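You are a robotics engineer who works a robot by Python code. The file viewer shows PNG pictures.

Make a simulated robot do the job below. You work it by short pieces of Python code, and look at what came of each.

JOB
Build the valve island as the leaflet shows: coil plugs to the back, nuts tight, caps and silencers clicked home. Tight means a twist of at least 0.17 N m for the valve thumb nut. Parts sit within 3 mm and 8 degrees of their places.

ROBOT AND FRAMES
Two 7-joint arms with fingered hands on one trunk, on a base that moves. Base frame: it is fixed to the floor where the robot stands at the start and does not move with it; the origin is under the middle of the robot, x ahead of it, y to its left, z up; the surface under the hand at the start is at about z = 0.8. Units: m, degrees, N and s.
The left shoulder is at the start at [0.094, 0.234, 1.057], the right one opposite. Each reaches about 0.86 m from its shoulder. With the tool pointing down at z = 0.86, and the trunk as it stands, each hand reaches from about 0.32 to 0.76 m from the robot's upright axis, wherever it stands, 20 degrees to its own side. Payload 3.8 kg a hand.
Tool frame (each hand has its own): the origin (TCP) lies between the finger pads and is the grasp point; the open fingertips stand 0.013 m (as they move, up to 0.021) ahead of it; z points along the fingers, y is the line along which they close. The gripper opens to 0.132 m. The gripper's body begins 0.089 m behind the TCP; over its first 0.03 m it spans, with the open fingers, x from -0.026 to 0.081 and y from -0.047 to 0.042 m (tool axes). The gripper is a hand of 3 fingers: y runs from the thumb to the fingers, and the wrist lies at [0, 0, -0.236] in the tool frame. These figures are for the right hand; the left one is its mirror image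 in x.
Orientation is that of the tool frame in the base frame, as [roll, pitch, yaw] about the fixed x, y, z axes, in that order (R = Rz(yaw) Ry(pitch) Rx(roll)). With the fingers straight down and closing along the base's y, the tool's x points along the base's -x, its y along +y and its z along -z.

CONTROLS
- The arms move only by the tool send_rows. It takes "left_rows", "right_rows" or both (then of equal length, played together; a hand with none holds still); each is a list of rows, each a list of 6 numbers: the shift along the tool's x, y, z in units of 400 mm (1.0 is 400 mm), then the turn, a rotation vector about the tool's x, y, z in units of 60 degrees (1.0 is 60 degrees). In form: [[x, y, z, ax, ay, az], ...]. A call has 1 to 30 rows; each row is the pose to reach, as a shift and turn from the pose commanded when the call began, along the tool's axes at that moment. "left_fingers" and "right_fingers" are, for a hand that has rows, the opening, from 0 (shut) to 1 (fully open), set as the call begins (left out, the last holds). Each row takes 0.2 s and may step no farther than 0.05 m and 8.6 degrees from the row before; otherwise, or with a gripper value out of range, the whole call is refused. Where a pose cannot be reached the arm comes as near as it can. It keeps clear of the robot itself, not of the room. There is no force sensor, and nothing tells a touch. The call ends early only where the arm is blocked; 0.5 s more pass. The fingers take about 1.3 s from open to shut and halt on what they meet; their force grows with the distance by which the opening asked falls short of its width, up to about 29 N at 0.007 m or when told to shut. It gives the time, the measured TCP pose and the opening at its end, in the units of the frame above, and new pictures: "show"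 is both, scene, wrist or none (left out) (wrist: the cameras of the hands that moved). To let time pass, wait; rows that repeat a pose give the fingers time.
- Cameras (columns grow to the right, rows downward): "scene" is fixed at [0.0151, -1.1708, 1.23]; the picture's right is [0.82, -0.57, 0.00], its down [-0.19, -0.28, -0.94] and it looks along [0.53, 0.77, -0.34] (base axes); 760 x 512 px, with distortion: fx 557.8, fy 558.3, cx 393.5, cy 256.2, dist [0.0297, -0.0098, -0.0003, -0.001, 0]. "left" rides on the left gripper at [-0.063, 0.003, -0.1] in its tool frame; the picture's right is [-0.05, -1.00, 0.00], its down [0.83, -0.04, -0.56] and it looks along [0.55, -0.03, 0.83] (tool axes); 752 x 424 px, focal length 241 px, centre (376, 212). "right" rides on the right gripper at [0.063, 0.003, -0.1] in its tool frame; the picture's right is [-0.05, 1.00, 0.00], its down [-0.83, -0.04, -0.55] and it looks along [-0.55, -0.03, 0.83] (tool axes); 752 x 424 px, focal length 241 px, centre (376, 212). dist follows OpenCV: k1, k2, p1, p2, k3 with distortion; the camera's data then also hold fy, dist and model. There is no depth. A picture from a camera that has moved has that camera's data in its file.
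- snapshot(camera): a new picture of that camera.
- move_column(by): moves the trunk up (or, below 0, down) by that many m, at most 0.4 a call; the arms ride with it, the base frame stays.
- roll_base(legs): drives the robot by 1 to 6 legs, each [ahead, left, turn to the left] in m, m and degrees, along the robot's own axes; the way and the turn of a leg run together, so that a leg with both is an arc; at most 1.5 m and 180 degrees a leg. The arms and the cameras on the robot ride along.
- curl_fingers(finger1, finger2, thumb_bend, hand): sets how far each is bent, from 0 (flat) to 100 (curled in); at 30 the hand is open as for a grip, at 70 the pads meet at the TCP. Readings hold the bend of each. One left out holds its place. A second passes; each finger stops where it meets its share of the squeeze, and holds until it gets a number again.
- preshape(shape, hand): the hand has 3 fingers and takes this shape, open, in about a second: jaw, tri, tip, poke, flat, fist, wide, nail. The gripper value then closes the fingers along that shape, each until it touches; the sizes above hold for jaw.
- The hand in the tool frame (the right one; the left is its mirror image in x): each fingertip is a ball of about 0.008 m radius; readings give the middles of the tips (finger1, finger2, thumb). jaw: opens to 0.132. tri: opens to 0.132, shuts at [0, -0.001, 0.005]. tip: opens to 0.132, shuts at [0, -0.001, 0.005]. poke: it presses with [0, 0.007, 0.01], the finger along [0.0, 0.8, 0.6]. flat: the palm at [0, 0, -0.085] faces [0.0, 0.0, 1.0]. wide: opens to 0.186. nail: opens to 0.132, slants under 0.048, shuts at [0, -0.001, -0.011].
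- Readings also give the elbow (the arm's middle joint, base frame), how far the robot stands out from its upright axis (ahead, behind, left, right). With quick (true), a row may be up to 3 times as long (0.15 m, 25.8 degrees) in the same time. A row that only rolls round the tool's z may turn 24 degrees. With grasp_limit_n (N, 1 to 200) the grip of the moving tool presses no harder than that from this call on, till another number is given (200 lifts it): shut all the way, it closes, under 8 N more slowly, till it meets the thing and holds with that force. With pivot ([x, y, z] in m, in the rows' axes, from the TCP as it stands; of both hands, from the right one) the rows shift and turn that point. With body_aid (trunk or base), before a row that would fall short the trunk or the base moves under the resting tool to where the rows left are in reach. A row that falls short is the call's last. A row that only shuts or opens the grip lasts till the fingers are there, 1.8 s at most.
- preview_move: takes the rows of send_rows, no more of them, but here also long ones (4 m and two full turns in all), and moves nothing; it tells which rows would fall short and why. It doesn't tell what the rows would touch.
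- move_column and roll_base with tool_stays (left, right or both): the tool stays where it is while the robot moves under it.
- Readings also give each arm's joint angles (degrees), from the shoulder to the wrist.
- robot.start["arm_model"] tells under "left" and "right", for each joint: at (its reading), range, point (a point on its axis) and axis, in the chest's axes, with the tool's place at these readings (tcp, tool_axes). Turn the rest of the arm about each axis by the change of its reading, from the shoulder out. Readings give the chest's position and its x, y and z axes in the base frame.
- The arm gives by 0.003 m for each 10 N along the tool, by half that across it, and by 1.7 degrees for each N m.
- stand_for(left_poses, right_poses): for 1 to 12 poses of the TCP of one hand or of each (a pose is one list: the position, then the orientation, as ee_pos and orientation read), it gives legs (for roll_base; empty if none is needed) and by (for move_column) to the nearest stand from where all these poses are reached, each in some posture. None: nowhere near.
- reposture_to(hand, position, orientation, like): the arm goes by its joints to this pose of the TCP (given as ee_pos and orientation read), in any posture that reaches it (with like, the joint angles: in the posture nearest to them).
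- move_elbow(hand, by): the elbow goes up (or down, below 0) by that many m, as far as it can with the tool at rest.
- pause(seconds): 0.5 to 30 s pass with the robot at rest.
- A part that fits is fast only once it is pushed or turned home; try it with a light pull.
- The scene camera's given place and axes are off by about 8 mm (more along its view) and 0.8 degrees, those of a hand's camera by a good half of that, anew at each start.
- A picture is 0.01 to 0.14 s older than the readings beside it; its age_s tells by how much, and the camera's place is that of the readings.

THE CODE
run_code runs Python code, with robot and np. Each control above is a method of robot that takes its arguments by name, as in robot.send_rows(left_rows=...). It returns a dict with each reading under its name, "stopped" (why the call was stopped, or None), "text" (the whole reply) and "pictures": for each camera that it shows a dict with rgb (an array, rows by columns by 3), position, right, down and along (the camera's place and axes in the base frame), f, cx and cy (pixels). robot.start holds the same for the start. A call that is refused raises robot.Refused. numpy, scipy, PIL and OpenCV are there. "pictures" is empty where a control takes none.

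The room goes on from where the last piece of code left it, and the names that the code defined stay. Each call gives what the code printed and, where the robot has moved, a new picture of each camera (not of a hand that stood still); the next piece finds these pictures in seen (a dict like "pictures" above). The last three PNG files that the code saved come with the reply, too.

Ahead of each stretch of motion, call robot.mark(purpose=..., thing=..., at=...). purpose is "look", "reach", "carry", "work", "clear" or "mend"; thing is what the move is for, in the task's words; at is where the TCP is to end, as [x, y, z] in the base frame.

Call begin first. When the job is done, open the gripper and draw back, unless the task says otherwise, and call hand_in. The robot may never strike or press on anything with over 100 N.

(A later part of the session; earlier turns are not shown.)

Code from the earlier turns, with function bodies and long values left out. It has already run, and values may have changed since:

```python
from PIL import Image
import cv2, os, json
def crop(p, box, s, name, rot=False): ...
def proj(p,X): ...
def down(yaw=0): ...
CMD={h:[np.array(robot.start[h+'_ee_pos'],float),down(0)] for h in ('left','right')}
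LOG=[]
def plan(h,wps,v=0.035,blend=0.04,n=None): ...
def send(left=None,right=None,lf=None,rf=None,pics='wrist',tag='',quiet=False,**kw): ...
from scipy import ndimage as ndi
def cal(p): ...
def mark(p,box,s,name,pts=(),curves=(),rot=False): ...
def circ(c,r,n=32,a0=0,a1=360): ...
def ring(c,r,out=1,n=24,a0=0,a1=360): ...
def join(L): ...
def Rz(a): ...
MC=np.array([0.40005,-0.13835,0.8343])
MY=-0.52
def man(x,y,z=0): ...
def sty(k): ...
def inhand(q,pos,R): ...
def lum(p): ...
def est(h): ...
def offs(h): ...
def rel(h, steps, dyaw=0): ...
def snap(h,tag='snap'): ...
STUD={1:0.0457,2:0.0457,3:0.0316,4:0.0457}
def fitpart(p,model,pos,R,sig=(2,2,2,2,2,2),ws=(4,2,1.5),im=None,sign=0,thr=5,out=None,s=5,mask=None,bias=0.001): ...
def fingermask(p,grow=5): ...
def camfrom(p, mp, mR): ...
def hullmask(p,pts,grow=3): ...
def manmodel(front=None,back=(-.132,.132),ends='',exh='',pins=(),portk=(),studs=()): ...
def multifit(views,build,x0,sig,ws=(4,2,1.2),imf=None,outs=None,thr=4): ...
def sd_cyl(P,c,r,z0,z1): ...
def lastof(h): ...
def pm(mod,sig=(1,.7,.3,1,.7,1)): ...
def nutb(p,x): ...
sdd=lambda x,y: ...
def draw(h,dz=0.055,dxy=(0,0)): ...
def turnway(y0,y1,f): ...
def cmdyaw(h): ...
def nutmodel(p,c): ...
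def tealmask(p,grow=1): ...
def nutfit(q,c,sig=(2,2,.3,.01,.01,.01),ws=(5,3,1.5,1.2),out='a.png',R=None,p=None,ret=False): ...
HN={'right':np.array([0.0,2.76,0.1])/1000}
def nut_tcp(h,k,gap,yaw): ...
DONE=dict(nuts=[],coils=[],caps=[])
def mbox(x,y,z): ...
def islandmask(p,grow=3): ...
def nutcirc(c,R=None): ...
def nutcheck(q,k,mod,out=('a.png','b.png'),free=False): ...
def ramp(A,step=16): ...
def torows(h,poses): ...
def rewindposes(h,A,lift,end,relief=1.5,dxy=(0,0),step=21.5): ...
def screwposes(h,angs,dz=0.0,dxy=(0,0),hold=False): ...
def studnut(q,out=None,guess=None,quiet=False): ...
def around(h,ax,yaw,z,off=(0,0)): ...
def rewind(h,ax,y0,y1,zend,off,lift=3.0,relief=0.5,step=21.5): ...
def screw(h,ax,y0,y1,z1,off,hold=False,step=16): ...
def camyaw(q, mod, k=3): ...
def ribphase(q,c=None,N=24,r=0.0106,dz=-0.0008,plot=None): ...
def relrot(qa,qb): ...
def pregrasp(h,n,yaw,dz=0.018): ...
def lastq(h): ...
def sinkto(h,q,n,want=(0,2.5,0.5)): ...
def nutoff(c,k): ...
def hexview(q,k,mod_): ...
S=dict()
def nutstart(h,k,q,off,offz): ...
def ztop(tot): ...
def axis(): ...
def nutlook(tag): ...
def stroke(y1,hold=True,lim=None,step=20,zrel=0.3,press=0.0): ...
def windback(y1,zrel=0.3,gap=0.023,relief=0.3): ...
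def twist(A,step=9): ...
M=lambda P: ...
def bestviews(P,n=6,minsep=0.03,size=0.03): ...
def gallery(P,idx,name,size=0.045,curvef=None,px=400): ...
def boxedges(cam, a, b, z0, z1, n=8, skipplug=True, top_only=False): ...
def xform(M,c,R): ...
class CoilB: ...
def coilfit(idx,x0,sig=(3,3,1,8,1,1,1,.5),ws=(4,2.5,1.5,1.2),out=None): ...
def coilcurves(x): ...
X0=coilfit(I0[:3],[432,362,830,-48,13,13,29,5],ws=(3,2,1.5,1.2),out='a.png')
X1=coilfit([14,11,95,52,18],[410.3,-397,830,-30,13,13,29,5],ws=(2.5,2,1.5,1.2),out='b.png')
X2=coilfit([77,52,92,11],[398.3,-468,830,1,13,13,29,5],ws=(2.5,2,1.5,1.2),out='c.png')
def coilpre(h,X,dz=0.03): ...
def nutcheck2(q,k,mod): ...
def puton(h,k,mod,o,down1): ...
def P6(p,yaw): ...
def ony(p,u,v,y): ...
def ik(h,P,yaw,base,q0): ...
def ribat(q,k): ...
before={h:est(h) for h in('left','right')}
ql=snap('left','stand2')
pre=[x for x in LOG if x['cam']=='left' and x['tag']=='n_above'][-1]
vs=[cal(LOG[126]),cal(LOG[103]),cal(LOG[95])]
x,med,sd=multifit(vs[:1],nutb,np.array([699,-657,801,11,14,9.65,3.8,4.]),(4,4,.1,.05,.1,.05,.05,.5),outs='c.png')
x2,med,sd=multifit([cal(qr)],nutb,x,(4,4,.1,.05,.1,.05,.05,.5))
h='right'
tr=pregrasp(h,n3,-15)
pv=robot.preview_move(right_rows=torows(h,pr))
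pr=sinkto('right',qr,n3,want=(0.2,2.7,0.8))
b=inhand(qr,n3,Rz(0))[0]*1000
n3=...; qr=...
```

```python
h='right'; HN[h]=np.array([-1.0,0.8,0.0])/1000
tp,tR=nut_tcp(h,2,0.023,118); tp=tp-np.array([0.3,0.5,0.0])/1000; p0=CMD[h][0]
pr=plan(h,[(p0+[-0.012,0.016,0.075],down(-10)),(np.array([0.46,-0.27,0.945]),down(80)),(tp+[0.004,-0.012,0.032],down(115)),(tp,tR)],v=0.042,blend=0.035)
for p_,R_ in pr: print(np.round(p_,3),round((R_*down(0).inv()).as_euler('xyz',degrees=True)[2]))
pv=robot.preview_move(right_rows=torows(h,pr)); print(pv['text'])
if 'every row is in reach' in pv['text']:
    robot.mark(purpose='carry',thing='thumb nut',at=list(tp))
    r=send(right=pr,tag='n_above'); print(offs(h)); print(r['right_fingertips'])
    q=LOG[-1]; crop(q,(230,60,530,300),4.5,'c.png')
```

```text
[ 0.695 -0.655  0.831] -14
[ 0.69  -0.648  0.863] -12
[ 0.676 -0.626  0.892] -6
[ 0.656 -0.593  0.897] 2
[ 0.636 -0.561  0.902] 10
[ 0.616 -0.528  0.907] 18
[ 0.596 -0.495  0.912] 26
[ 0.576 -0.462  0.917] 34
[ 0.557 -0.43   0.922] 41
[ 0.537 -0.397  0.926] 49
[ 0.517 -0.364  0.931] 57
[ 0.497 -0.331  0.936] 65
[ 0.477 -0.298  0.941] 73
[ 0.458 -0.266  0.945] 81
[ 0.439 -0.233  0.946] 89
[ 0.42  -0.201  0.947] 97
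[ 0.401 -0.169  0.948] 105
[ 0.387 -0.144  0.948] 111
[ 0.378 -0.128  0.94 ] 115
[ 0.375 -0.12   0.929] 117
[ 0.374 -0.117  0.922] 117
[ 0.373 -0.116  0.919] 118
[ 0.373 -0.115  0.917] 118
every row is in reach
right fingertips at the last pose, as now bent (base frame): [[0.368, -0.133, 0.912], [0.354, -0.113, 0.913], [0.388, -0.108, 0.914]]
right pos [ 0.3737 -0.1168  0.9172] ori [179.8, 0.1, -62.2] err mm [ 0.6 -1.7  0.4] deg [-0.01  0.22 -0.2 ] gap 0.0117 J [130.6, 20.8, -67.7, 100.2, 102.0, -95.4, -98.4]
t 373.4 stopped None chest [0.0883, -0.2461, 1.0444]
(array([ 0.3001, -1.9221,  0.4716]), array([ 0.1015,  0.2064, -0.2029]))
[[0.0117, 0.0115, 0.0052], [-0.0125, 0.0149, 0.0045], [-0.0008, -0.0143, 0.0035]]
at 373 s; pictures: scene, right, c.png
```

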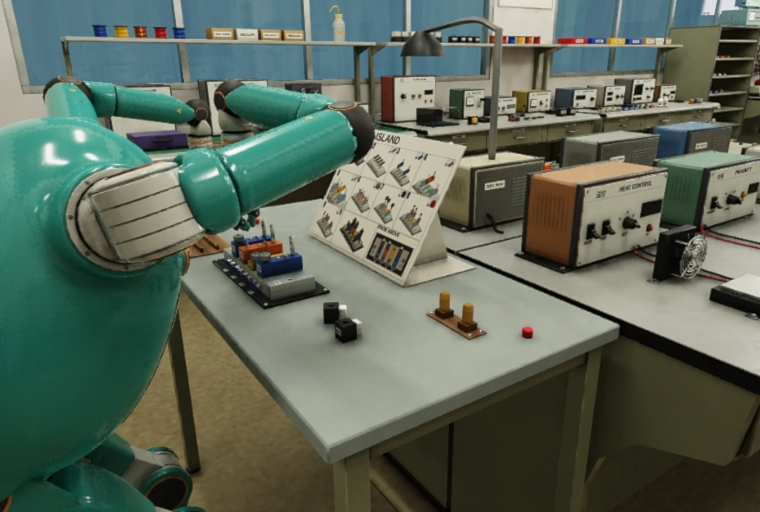

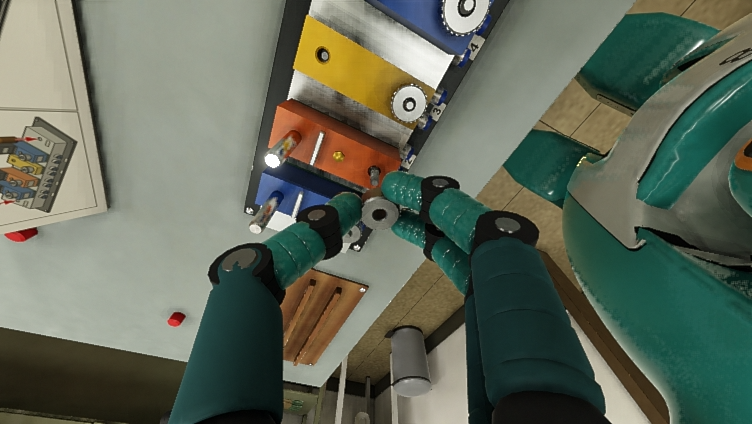

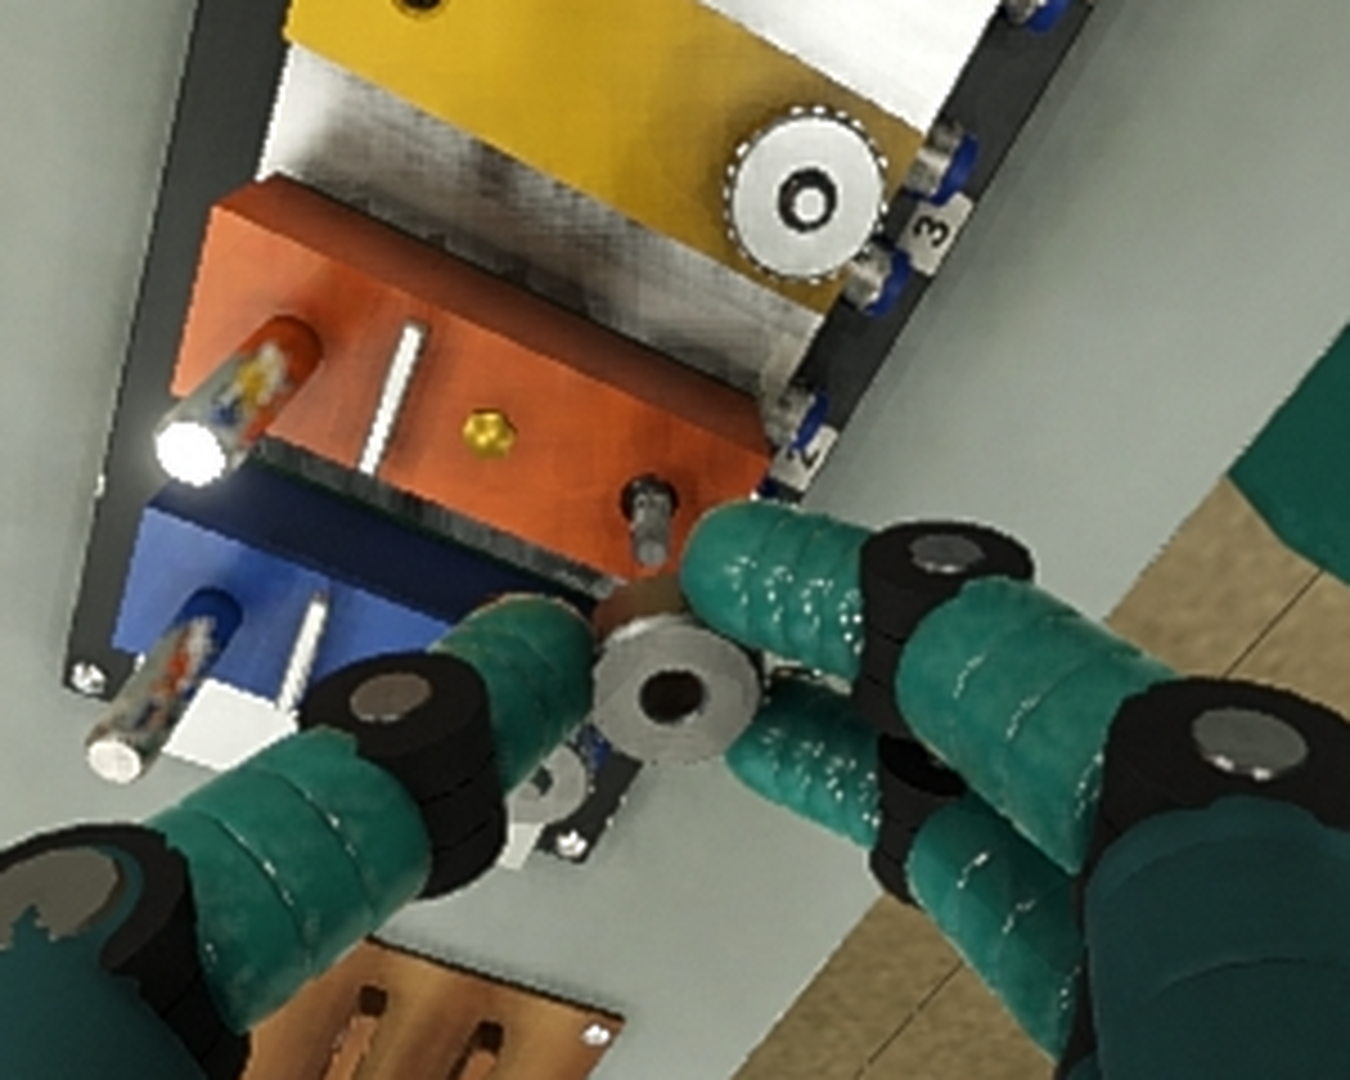

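```python
MSH=np.zeros(3)   # where the manifold reads, less its nominal place (odometry after the sidestep)
def visible(p,M,mask,sh):
    P,T,N=M; u=np.round(proj(p,MC+sh+Rz(MY).apply(P))).astype(int); ok=(u[:,0]>2)&(u[:,0]<749)&(u[:,1]>2)&(u[:,1]<421)
    ok[ok]&=~mask[u[ok,1],u[ok,0]]; return P[ok],T[ok],N[ok]
def cat(*Ms): return tuple(np.concatenate([M[i] for M in Ms]) for i in range(3))
def locate2(q,extra,studs=(),tubes=(),out='b.png',exh='LR',ws=(5,3,2,1.2),sig=(2,2,1,.08,.08,.15)):
    p=cal(q); fm=fingermask(p,3)|extra
    ps=dict(p); ps['position']=p['position']-MSH
    M=visible(p,manmodel(front=[(-.132,.132)],back=(-.132,.132),ends='RL',exh=exh),islandmask(ps)|fm,MSH)
    L=[]
    for k in DONE['nuts']: L+=ring((-.028,sty(k),STUD[k]-.003),.00965,1,24)+ring((-.028,sty(k),STUD[k]),.002,1,10)
    for k in studs: L+=ring((-.028,sty(k),STUD[k]),.002,1,10)
    for k in tubes: L+=ring((.028,sty(k),TUBEZ),TUBER,1,14)
    m2=np.zeros_like(fm)
    for k in DONE['coils']: m2|=hullmask(ps,mbox((.014,.056),(sty(k)-.014,sty(k)+.014),(.029,.059)),2)
    M=cat(M,visible(p,join(L),fm|m2,MSH))
    mp,mR,info=fitpart(p,M,MC+MSH,Rz(MY),sig=sig,ws=ws,im=lum(p),mask=fm,bias=0.3,out=out); print('man',info['n'],info['med'],np.round((mp-MC)*1000,1),info['dx'][3:],info['sd'][:3])
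    return p,camfrom(p,mp,mR),mp
def tocorr(p,pc,P): return pc['position']+(np.array([pc['right'],pc['down'],pc['along']]).T@(np.array([p['right'],p['down'],p['along']])@(np.asarray(P)-p['position']).T)).T
TUBEZ,TUBER=0.0693,0.0035
def nutcheck2(q,k,mod=None,out=(None,None),ret=False):
    h=q['cam']; p=cal(q); tp,tR=q['tool']; c0=tp+tR.apply(HN[h])
    p,pc,mp=locate2(q,hullmask(p,nutcirc(c0)),studs=(k,),out=out[1]); c0=tocorr(p,pc,c0)
    c=nutfit(q,c0,sig=(1.5,1.5,.15,.01,.01,.01),ws=(4,2,1.5,1.2),p=pc,out=out[0]); print('grip',nutoff(c0,k),'fit',nutoff(c,k))
    if ret: return pc,c,mp
    return nutoff((c+c0)/2,k)
pc,c,mp=nutcheck2(q,2,out=('a.png','b.png'),ret=True)
n=nutfit(q,q['tool'][0]+q['tool'][1].apply(HN['right']),sig=(2,2,.15,.01,.01,.01),out=None); print(inhand(q,n,Rz(0))[0]*1000)
cur=[proj(pc,man(-.028,sty(k),STUD[k]-dz)+circ((0,0,0),rr,17,0,382)[0]) for k in (2,) for rr,dz in((.002,0),(.003,.001))]+[proj(pc,man(.028,sty(k),TUBEZ)+circ((0,0,0),TUBER,17,0,382)[0]) for k in(1,2)]
mark(pc,(240,130,420,250),7,'c.png',curves=cur)
```

```text
man 87 0.13 [ 0.6 -0.2  0.9] [-0.03  0.   -0.03  0.08] [0.07 0.07 0.17]
nut [ 0.3703 -0.1157  0.9168] 36 0.15 [-1.4   0.22 -0.02 -0.   -0.   -0.    0.05] [0.1  0.12 0.15 0.01 0.01 0.01]
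grip [-0.5217 -1.8687 23.0663] fit [-1.923  -1.6663 23.0426]
nut [ 0.3709 -0.1159  0.9177] 38 0.15 [-1.42  0.23 -0.03 -0.   -0.   -0.    0.03] [0.1  0.12 0.16 0.01 0.01 0.01]
[-1.8676  1.9531  0.0343]
at 373 s; pictures: b.png, a.png, c.png
```

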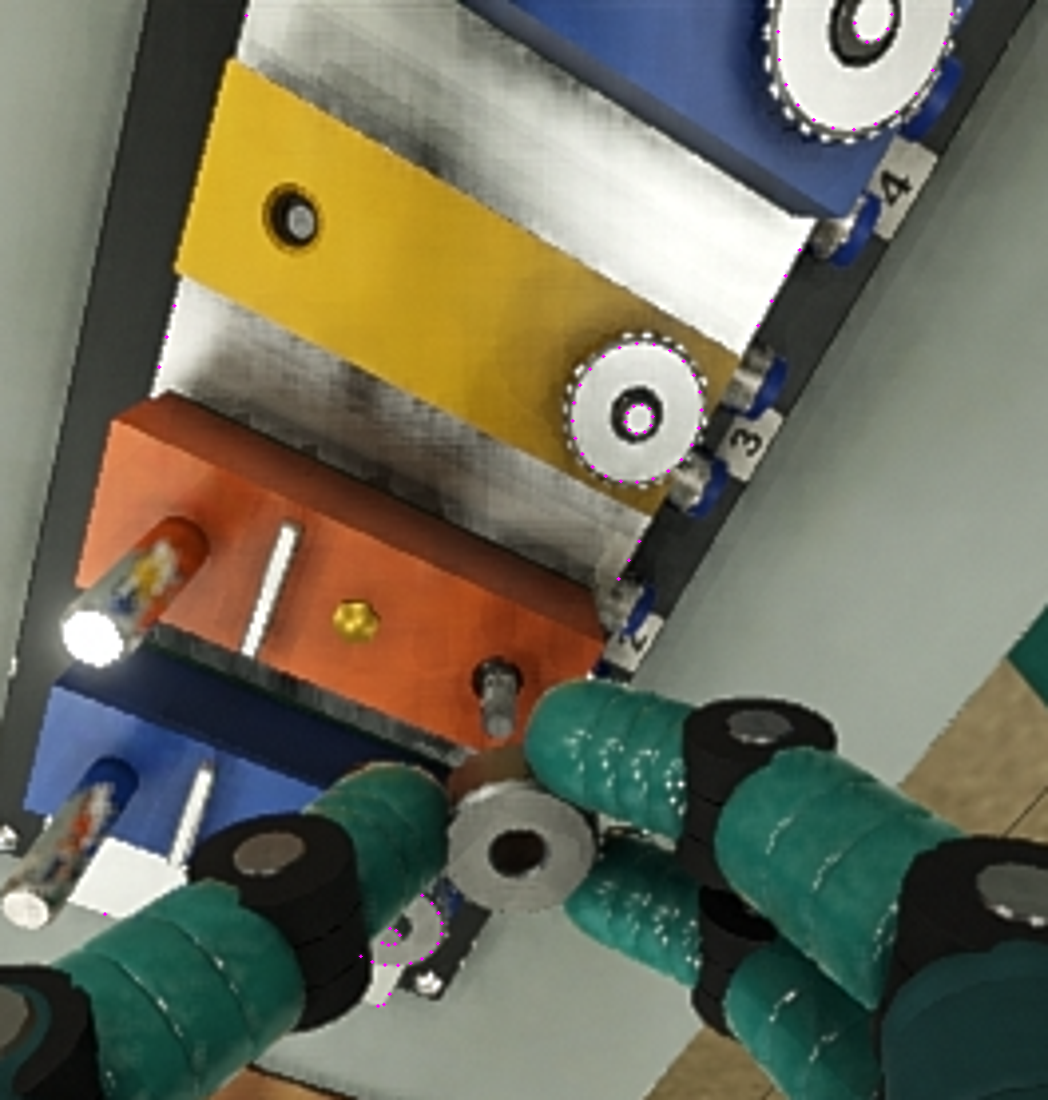

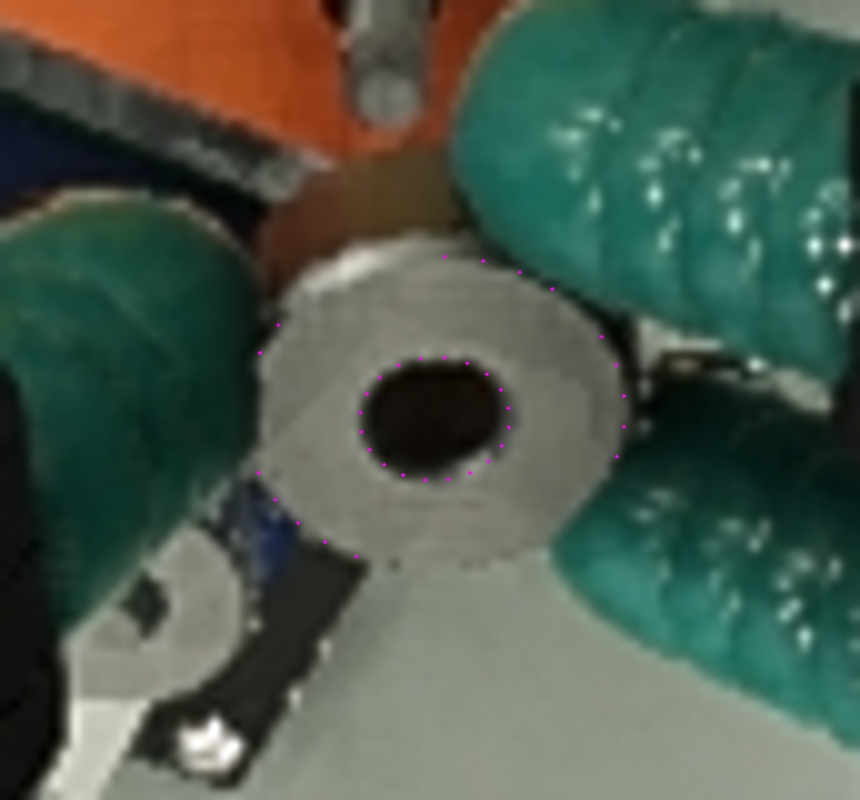

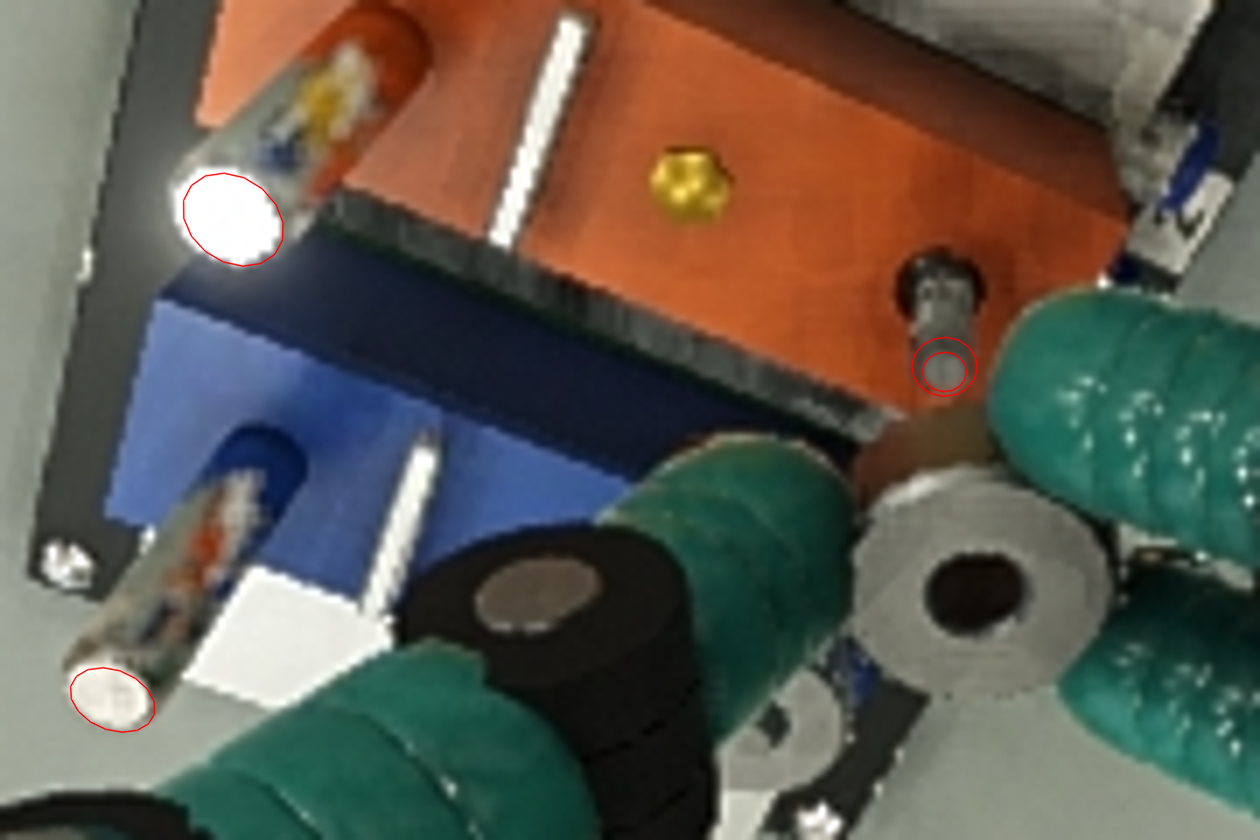

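```python
HN['right']=np.array([-1.8,1.95,0.0])/1000
ok=puton('right',2,None,np.array([-1.9,-1.65,23.0]),20.3); print(ok)
crop(LOG[-1],(340,160,420,240),12,'c.png')
```

```text
right pos [ 0.3735 -0.1153  0.8963] ori [179.9, 0.1, -62.2] err mm [-1.  -1.3 -0.2] deg [ 0.04  0.14 -0.2 ] gap 0.0117 J [128.8, 20.2, -69.2, 100.8, 99.8, -94.1, -98.1]
t 374.6 stopped None chest [0.0883, -0.2462, 1.0444]
(array([-0.708 , -1.5995,  0.4666]), array([ 0.1344,  0.1293, -0.2276]))
man 82 0.13 [-0.2 -0.7 -0.3] [-0.05 -0.03  0.02  0.08] [0.07 0.07 0.16]
nut [ 0.3709 -0.1142  0.8974] 40 0.15 [-0.08  0.09 -0.01 -0.   -0.   -0.    0.01] [0.09 0.12 0.15 0.01 0.01 0.01]
grip [-1.2823 -0.2149  3.5848] fit [-1.3602 -0.1278  3.5724]
(array([-0.5593, -2.0805,  1.357 ]), array([ 0.1368,  0.1723, -0.2135]))
man 89 0.13 [ 0.2 -0.4  0.5] [-0.04 -0.   -0.02  0.08] [0.07 0.07 0.14]
nut [ 0.3719 -0.1149  0.8961] 39 0.18 [-0.08  0.11 -0.    0.   -0.   -0.    0.03] [0.09 0.12 0.15 0.01 0.01 0.01]
grip [-0.3169 -0.8978  2.2803] fit [-0.3987 -0.7926  2.2761]
right pos [ 0.375  -0.1141  0.8793] ori [-179.9, 0.3, -62.2] err mm [-0.5 -0.7  0.9] deg [ 0.31  0.05 -0.2 ] gap 0.0127 J [126.3, 19.7, -71.2, 101.4, 97.3, -92.3, -98.1]
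t 376.9 stopped None chest [0.0875, -0.2455, 1.0496]
(array([-0.3006, -1.0168,  0.9649]), array([ 0.2963,  0.046 , -0.2248]))
man 84 0.11 [ 0.4  0.4 -0.5] [-0.01 -0.02 -0.01  0.04] [0.06 0.06 0.12]
nut [ 0.3721 -0.1137  0.8804] 47 0.29 [-0.06  0.41  0.06  0.    0.    0.   -0.01] [0.1  0.13 0.18 0.01 0.01 0.01]
grip [ -0.1137  -0.0183 -13.4652] fit [ -0.1785   0.3943 -13.4052]
n_on nut [ 0.3725 -0.1133  0.88  ] in hand [-2.16  1.81 -0.11] 47 0.27 stud above nut -0.74 16 0.05
True
at 377 s; pictures: scene, right, c.png
```

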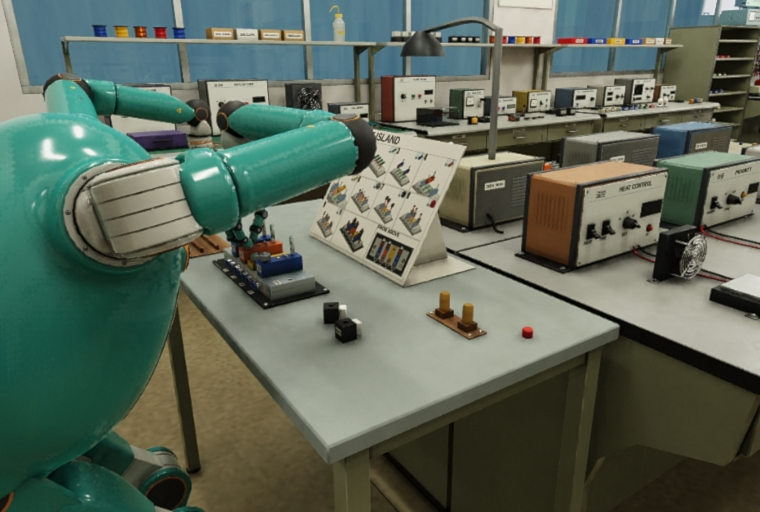

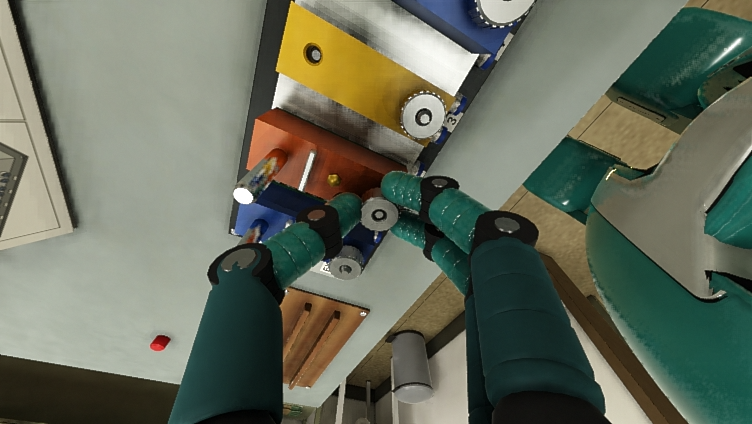

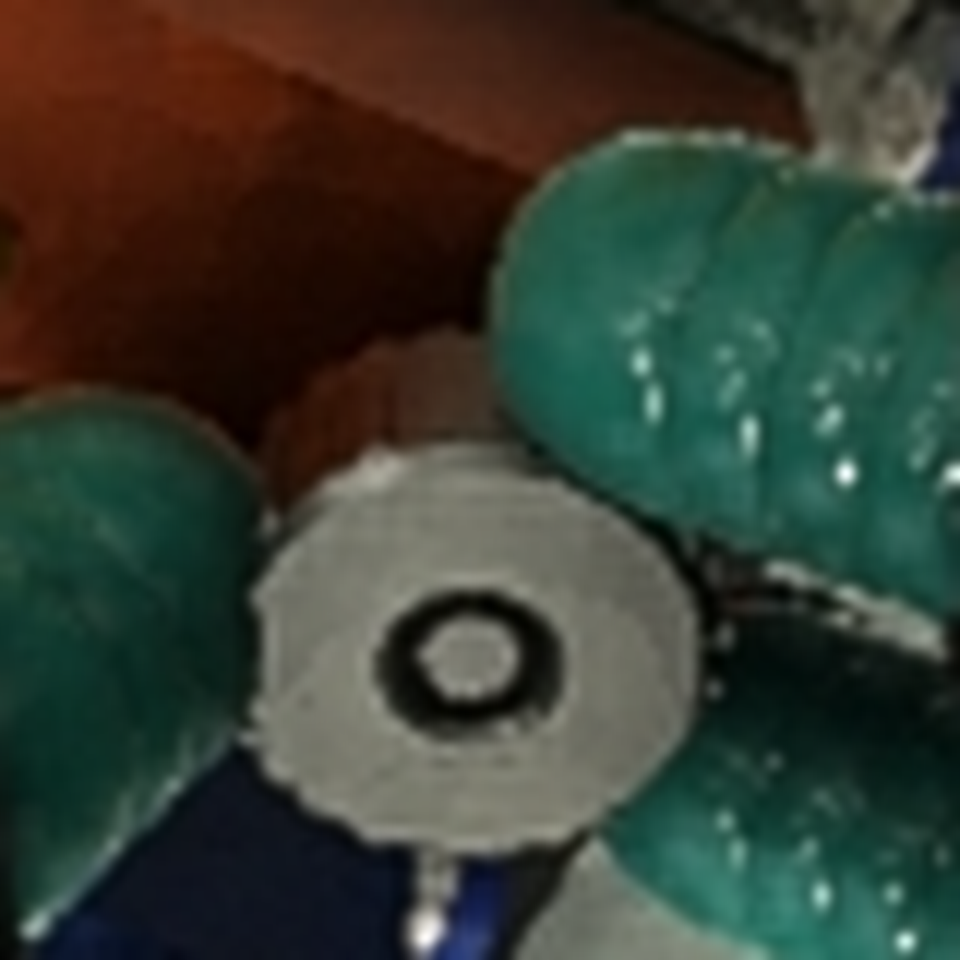

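```python
HN['right']=np.array([-1.9,1.8,-0.1])/1000
nutstart('right',2,LOG[-1],(-0.3,-1.1),0.5); S['zb']=-0.0001
stroke(-146,hold=False,step=19)
windback(185,relief=0.8); stroke(-146,lim=12)
windback(185); stroke(-146)
windback(185); stroke(-146)
crop(LOG[-1],(340,160,420,240),8,'a.png')
```

```text
screw nut [ 0.3731 -0.1135  0.88  ] in hand [-1.96  2.08 -0.16] 36 0.2 stud above nut 0.0 16 0.07
   tot 264 offs [ 0.6 -0.6  1.7] [ 0.16 -0.15 -0.34] tips [ 11.5  14.3 -14.3] J7 161.1 t 380.3
rewind nut [ 0.3731 -0.114   0.8813] in hand [1.81 3.08 0.33] 39 0.28 stud above nut 0.38 16 0.09
   tot 264 offs [-1.3 -1.3  1.6] [-0.01  0.08  0.09] tips [ 19.4  19.3 -20.8] J7 -164.6 t 385.4
screw nut [ 0.3726 -0.1134  0.8792] in hand [1.23 2.61 0.27] 37 0.21 stud above nut 0.96 16 0.14
   tot 595 offs [-1.1 -1.2  0.5] [ 0.06 -0.05 -0.21] tips [ 14.4  13.5 -14.5] J7 162.2 t 390.2
rewind nut [ 0.3731 -0.1142  0.8794] in hand [0.06 2.71 0.25] 39 0.16 stud above nut 1.1 16 0.12
   tot 595 offs [-0.  -1.3  0.7] [0.15 0.01 0.22] tips [ 19.1  19.3 -20.6] J7 -164.8 t 395.3
screw nut [ 0.3729 -0.114   0.8797] in hand [0.6  2.35 0.23] 34 0.18 stud above nut 1.71 16 0.07
   tot 926 offs [-0.8 -1.8  1.4] [ 0.19 -0.09 -0.08] tips [ 13.3  12.5 -15.5] J7 162.7 t 400.7
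rewind nut [ 0.3728 -0.114   0.879 ] in hand [-0.69  1.6   0.19] 38 0.18 stud above nut 1.81 16 0.06
   tot 926 offs [ 0.3 -1.6  0.4] [0.2  0.11 0.01] tips [ 19.   19.4 -21.4] J7 -164.8 t 406.5
screw nut [ 0.3728 -0.1137  0.8774] in hand [-0.26  1.74  0.09] 34 0.26 stud above nut 2.33 16 0.18
   tot 1257 offs [ 0.1 -0.8 -0. ] [ 0.09 -0.08 -0.19] tips [ 12.1  13.  -15.2] J7 163.2 t 411.0
at 411 s; pictures: scene, right, a.png
```

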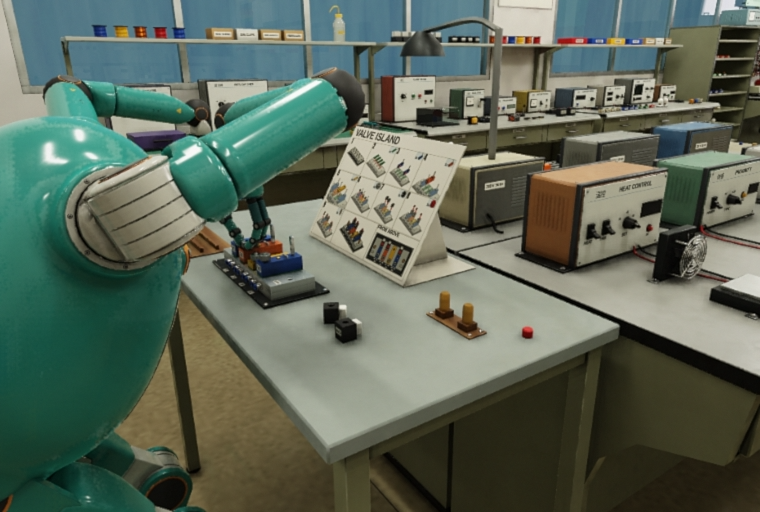

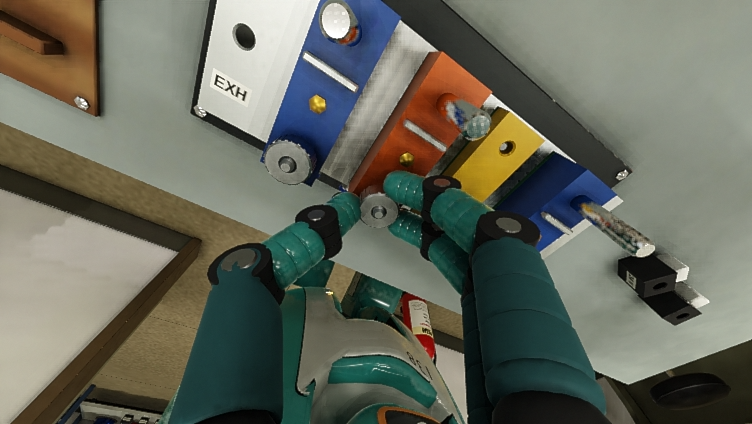

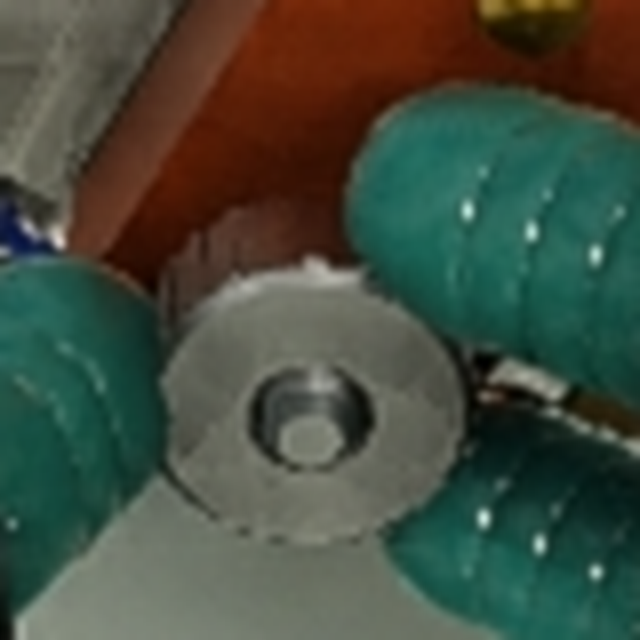

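```python
S['off']=np.array([-0.1,-1.3])
windback(186); stroke(-80,lim=29,step=16,zrel=0.3); qa=LOG[-1]; print(ribphase(qa)); crop(qa,(340,160,420,240),10,'a.png')
```

```text
rewind nut [ 0.3729 -0.1132  0.878 ] in hand [0.45 3.29 0.19] 35 0.22 stud above nut 2.75 16 0.13
   tot 1257 offs [-0.6  0.3  1. ] [0.28 0.   0.1 ] tips [ 20.2  19.7 -20.7] J7 -165.5 t 416.0
screw nut [ 0.3722 -0.1137  0.8768] in hand [0.56 4.06 0.22] 18 0.31 stud above nut 3.15 16 0.13
   tot 1523 offs [-1.9 -1.6  0.4] [-0.06  0.12 -0.22] tips [12.   9.9 -9.8] J7 99.7 t 420.5
(11.5, np.float64(4.4), 111)
at 420 s; pictures: scene, right, a.png
```

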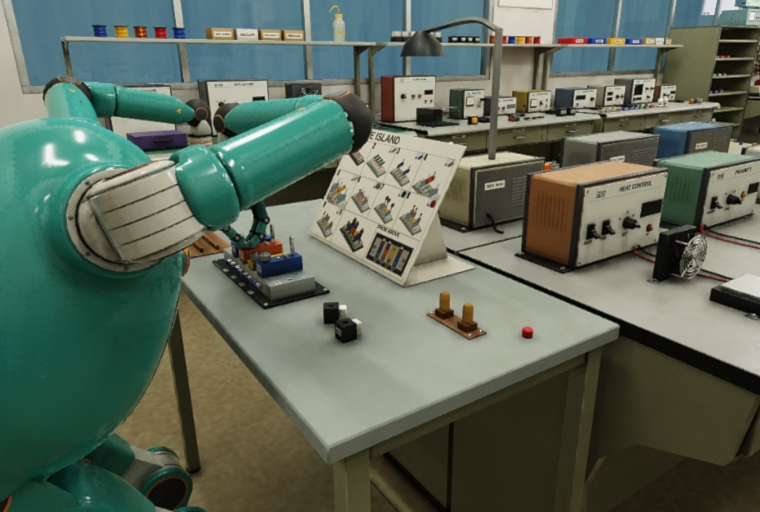

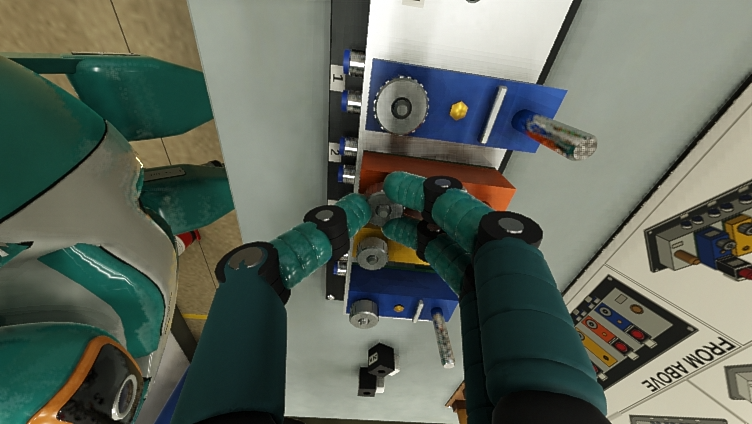

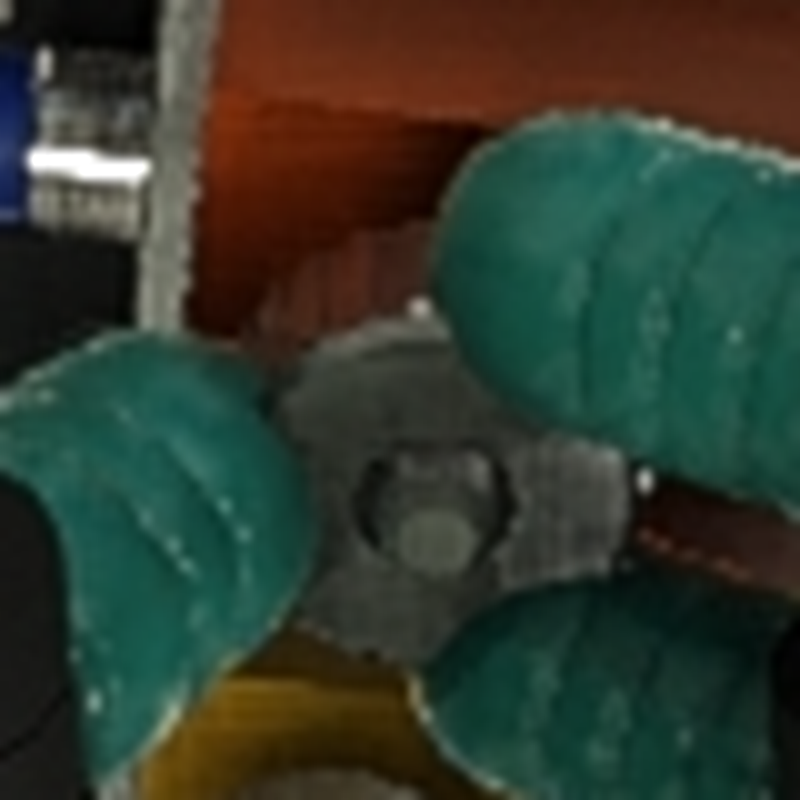

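```python
HN['right']=np.array([0.3,2.7,0.3])/1000
twist(22.5); qb=LOG[-1]; crop(qb,(340,160,420,240),10,'b.png')
def unroll(q,k,c=None):
    # the nut's flank, unrolled in floor angles
    p=cal(q); c=studnut(q,quiet=True) if c is None else c
    a=np.radians(np.arange(0,360,0.5)); z=np.linspace(0.001,-0.012,53)
    P=c+np.stack([0.0109*np.cos(a)[None]+0*z[:,None],0.0109*np.sin(a)[None]+0*z[:,None],z[:,None]+0*a[None]],-1); uv=proj(p,P.reshape(-1,3)).reshape(len(z),len(a),2)
    im=np.stack([ndi.map_coordinates(p['rgb'][...,i].astype(float),[uv[...,1],uv[...,0]],order=3) for i in range(3)],-1)
    return im
def showunroll(qs,k,a0,a1,name):
    rows=[]
    for q_ in qs:
        im=unroll(q_,k); im=np.take(im,np.arange(a0*2,a1*2)%720,1); im=np.clip(255*(im.clip(0)/160)**0.7,0,255).astype(np.uint8); im=cv2.resize(im,None,fx=5,fy=4,interpolation=cv2.INTER_CUBIC)
        for a in range(a0,a1,15): im[:8,(a-a0)*10]=(255,0,255)
        rows.append(im)
    Image.fromarray(np.vstack(rows)).save(name)
showunroll([qa,qb],2,45,165,'a.png')
```

```text
twist nut [ 0.3718 -0.1137  0.8767] in hand [0.53 3.2  0.29] 9 0.26 stud above nut 4.28 10 0.27
   tot 1546 offs [-1.5 -1.3  0.3] [-0.04  0.23  0.04] tips [10.8  9.9 -9.8] J7 121.4 t 421.7
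(4.78, np.float64(2.3), 106)
at 422 s; pictures: scene, right, b.png, a.png
```

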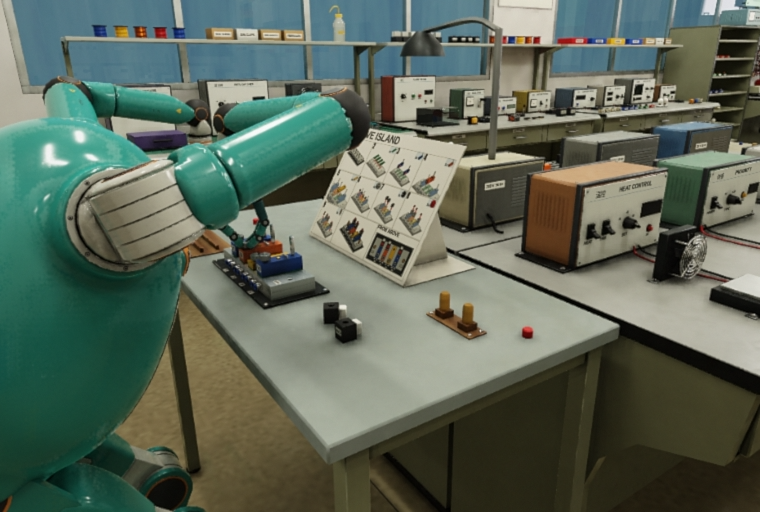

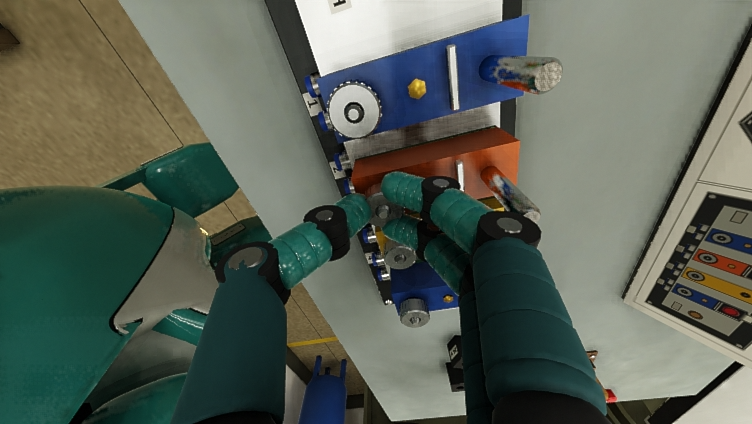

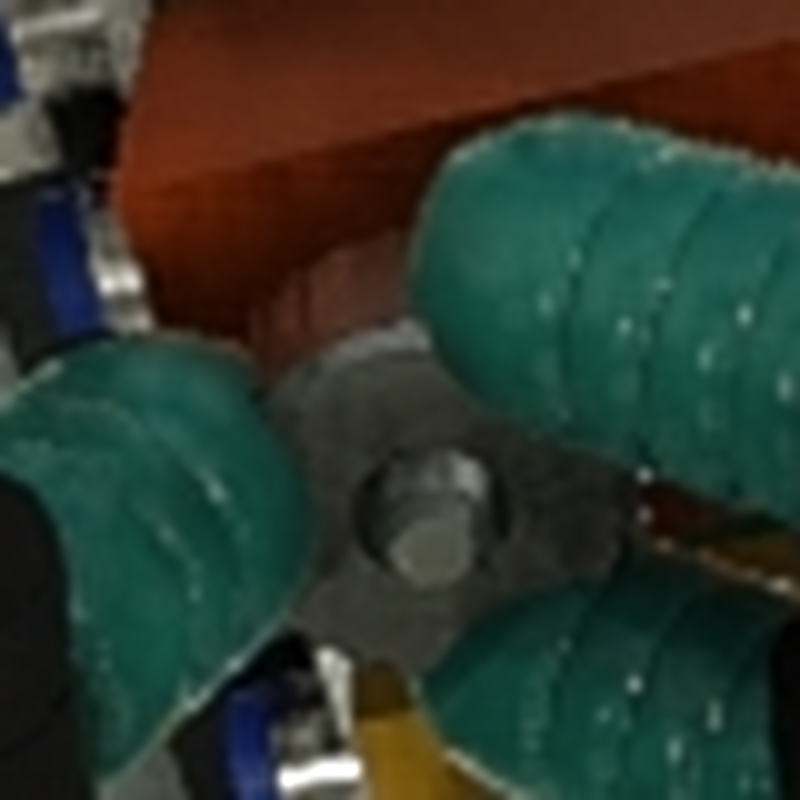

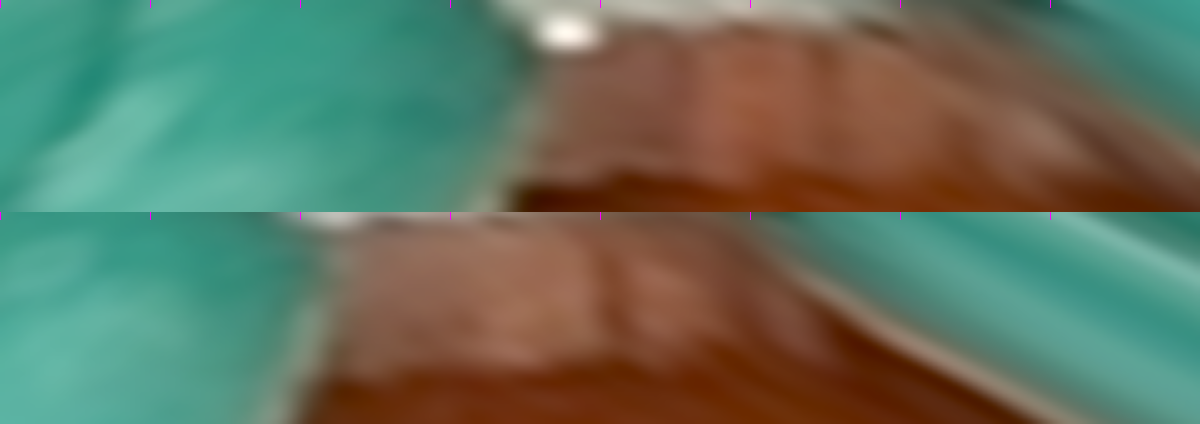

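```python
twist(22.5); qc=LOG[-1]; crop(qc,(340,160,420,240),10,'b.png'); showunroll([qa,qb,qc],2,30,150,'a.png')
```

```text
twist nut [ 0.3726 -0.1141  0.8768] in hand [-1.02  3.95  0.28] 12 0.11 stud above nut 3.15 16 0.08
   tot 1568 offs [-0.4  0.3  0.8] [0.2  0.16 0.23] tips [ 8.8 12.5 -9.8] J7 143.1 t 422.9
(9.56, np.float64(2.5), 98)
at 423 s; pictures: scene, right, b.png, a.png
```

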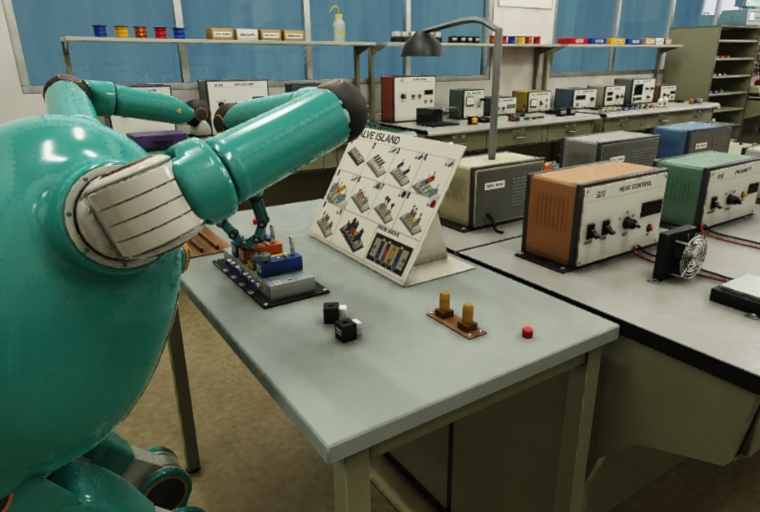

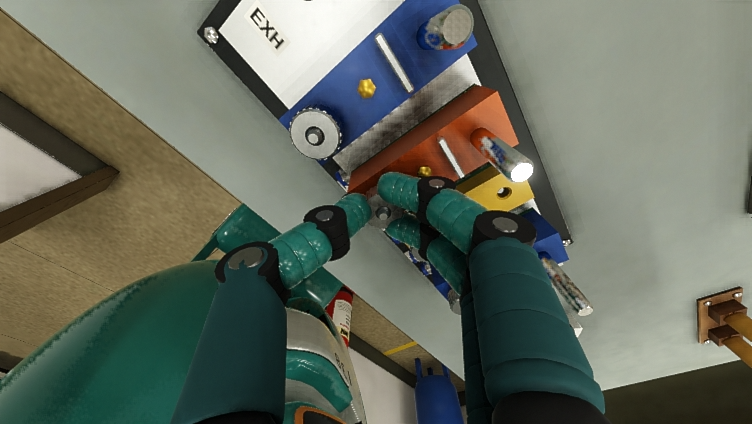

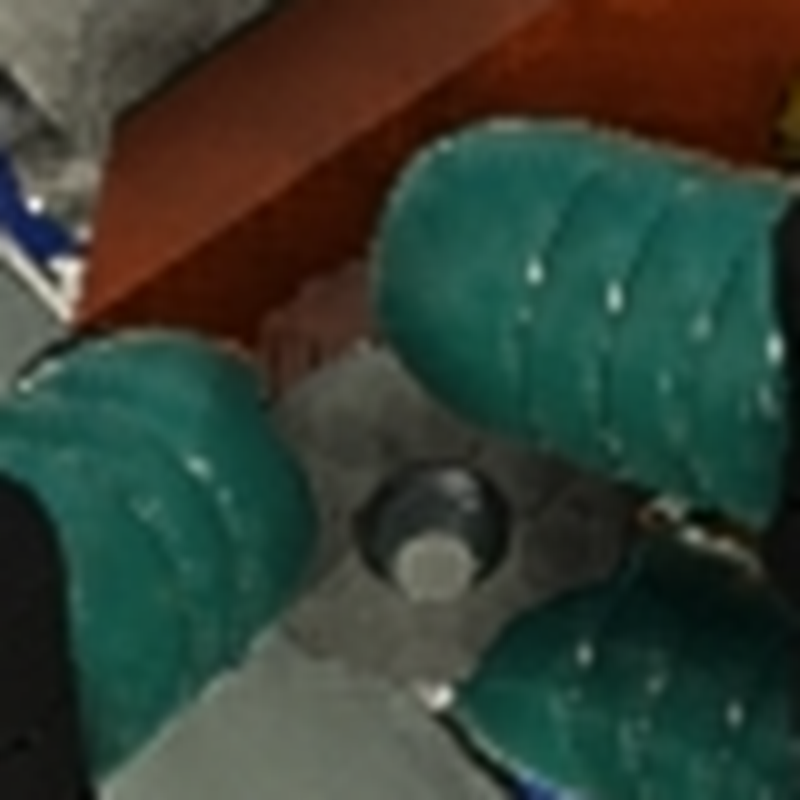

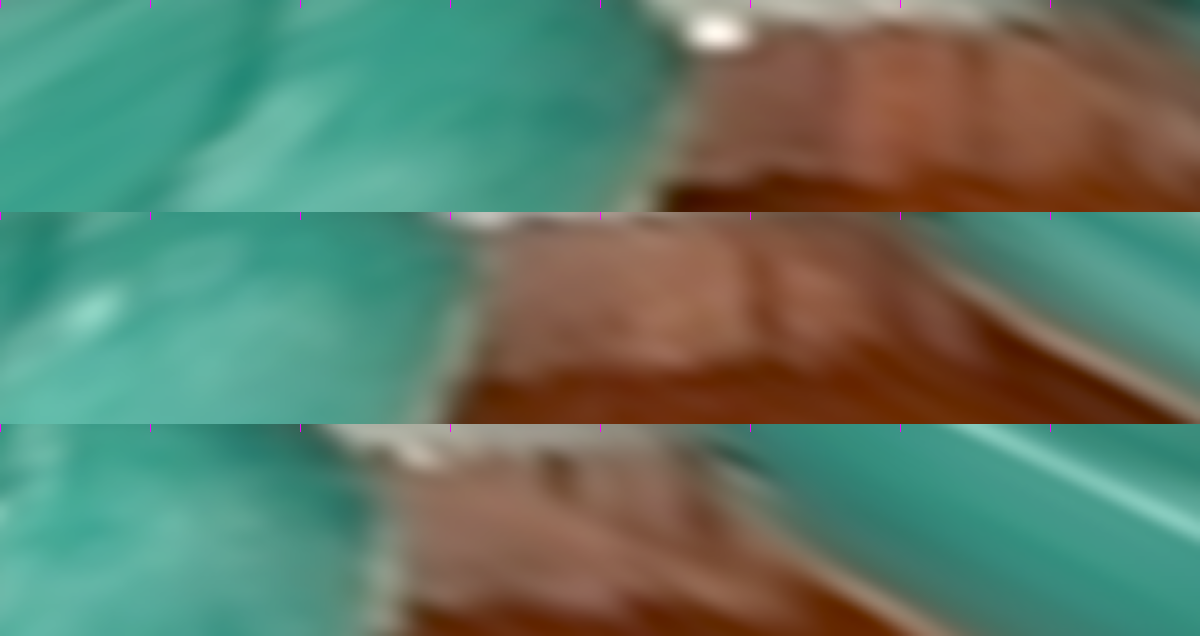

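```python
twist(19); qd=LOG[-1]; crop(qd,(340,160,420,240),10,'b.png')
```

```text
twist nut [ 0.3717 -0.1103  0.8762] in hand [-0.01  1.12  0.3 ] 8 0.2 stud above nut 3.0 0 nan
   tot 1587 offs [ 0.4  1.3 -0.7] [ 0.1  -0.11 -0.05] tips [ 6.5 11.3 -8.4] J7 162.0 t 424.0
(2.24, np.float64(0.8), 72)
at 424 s; pictures: scene, right, b.png
```

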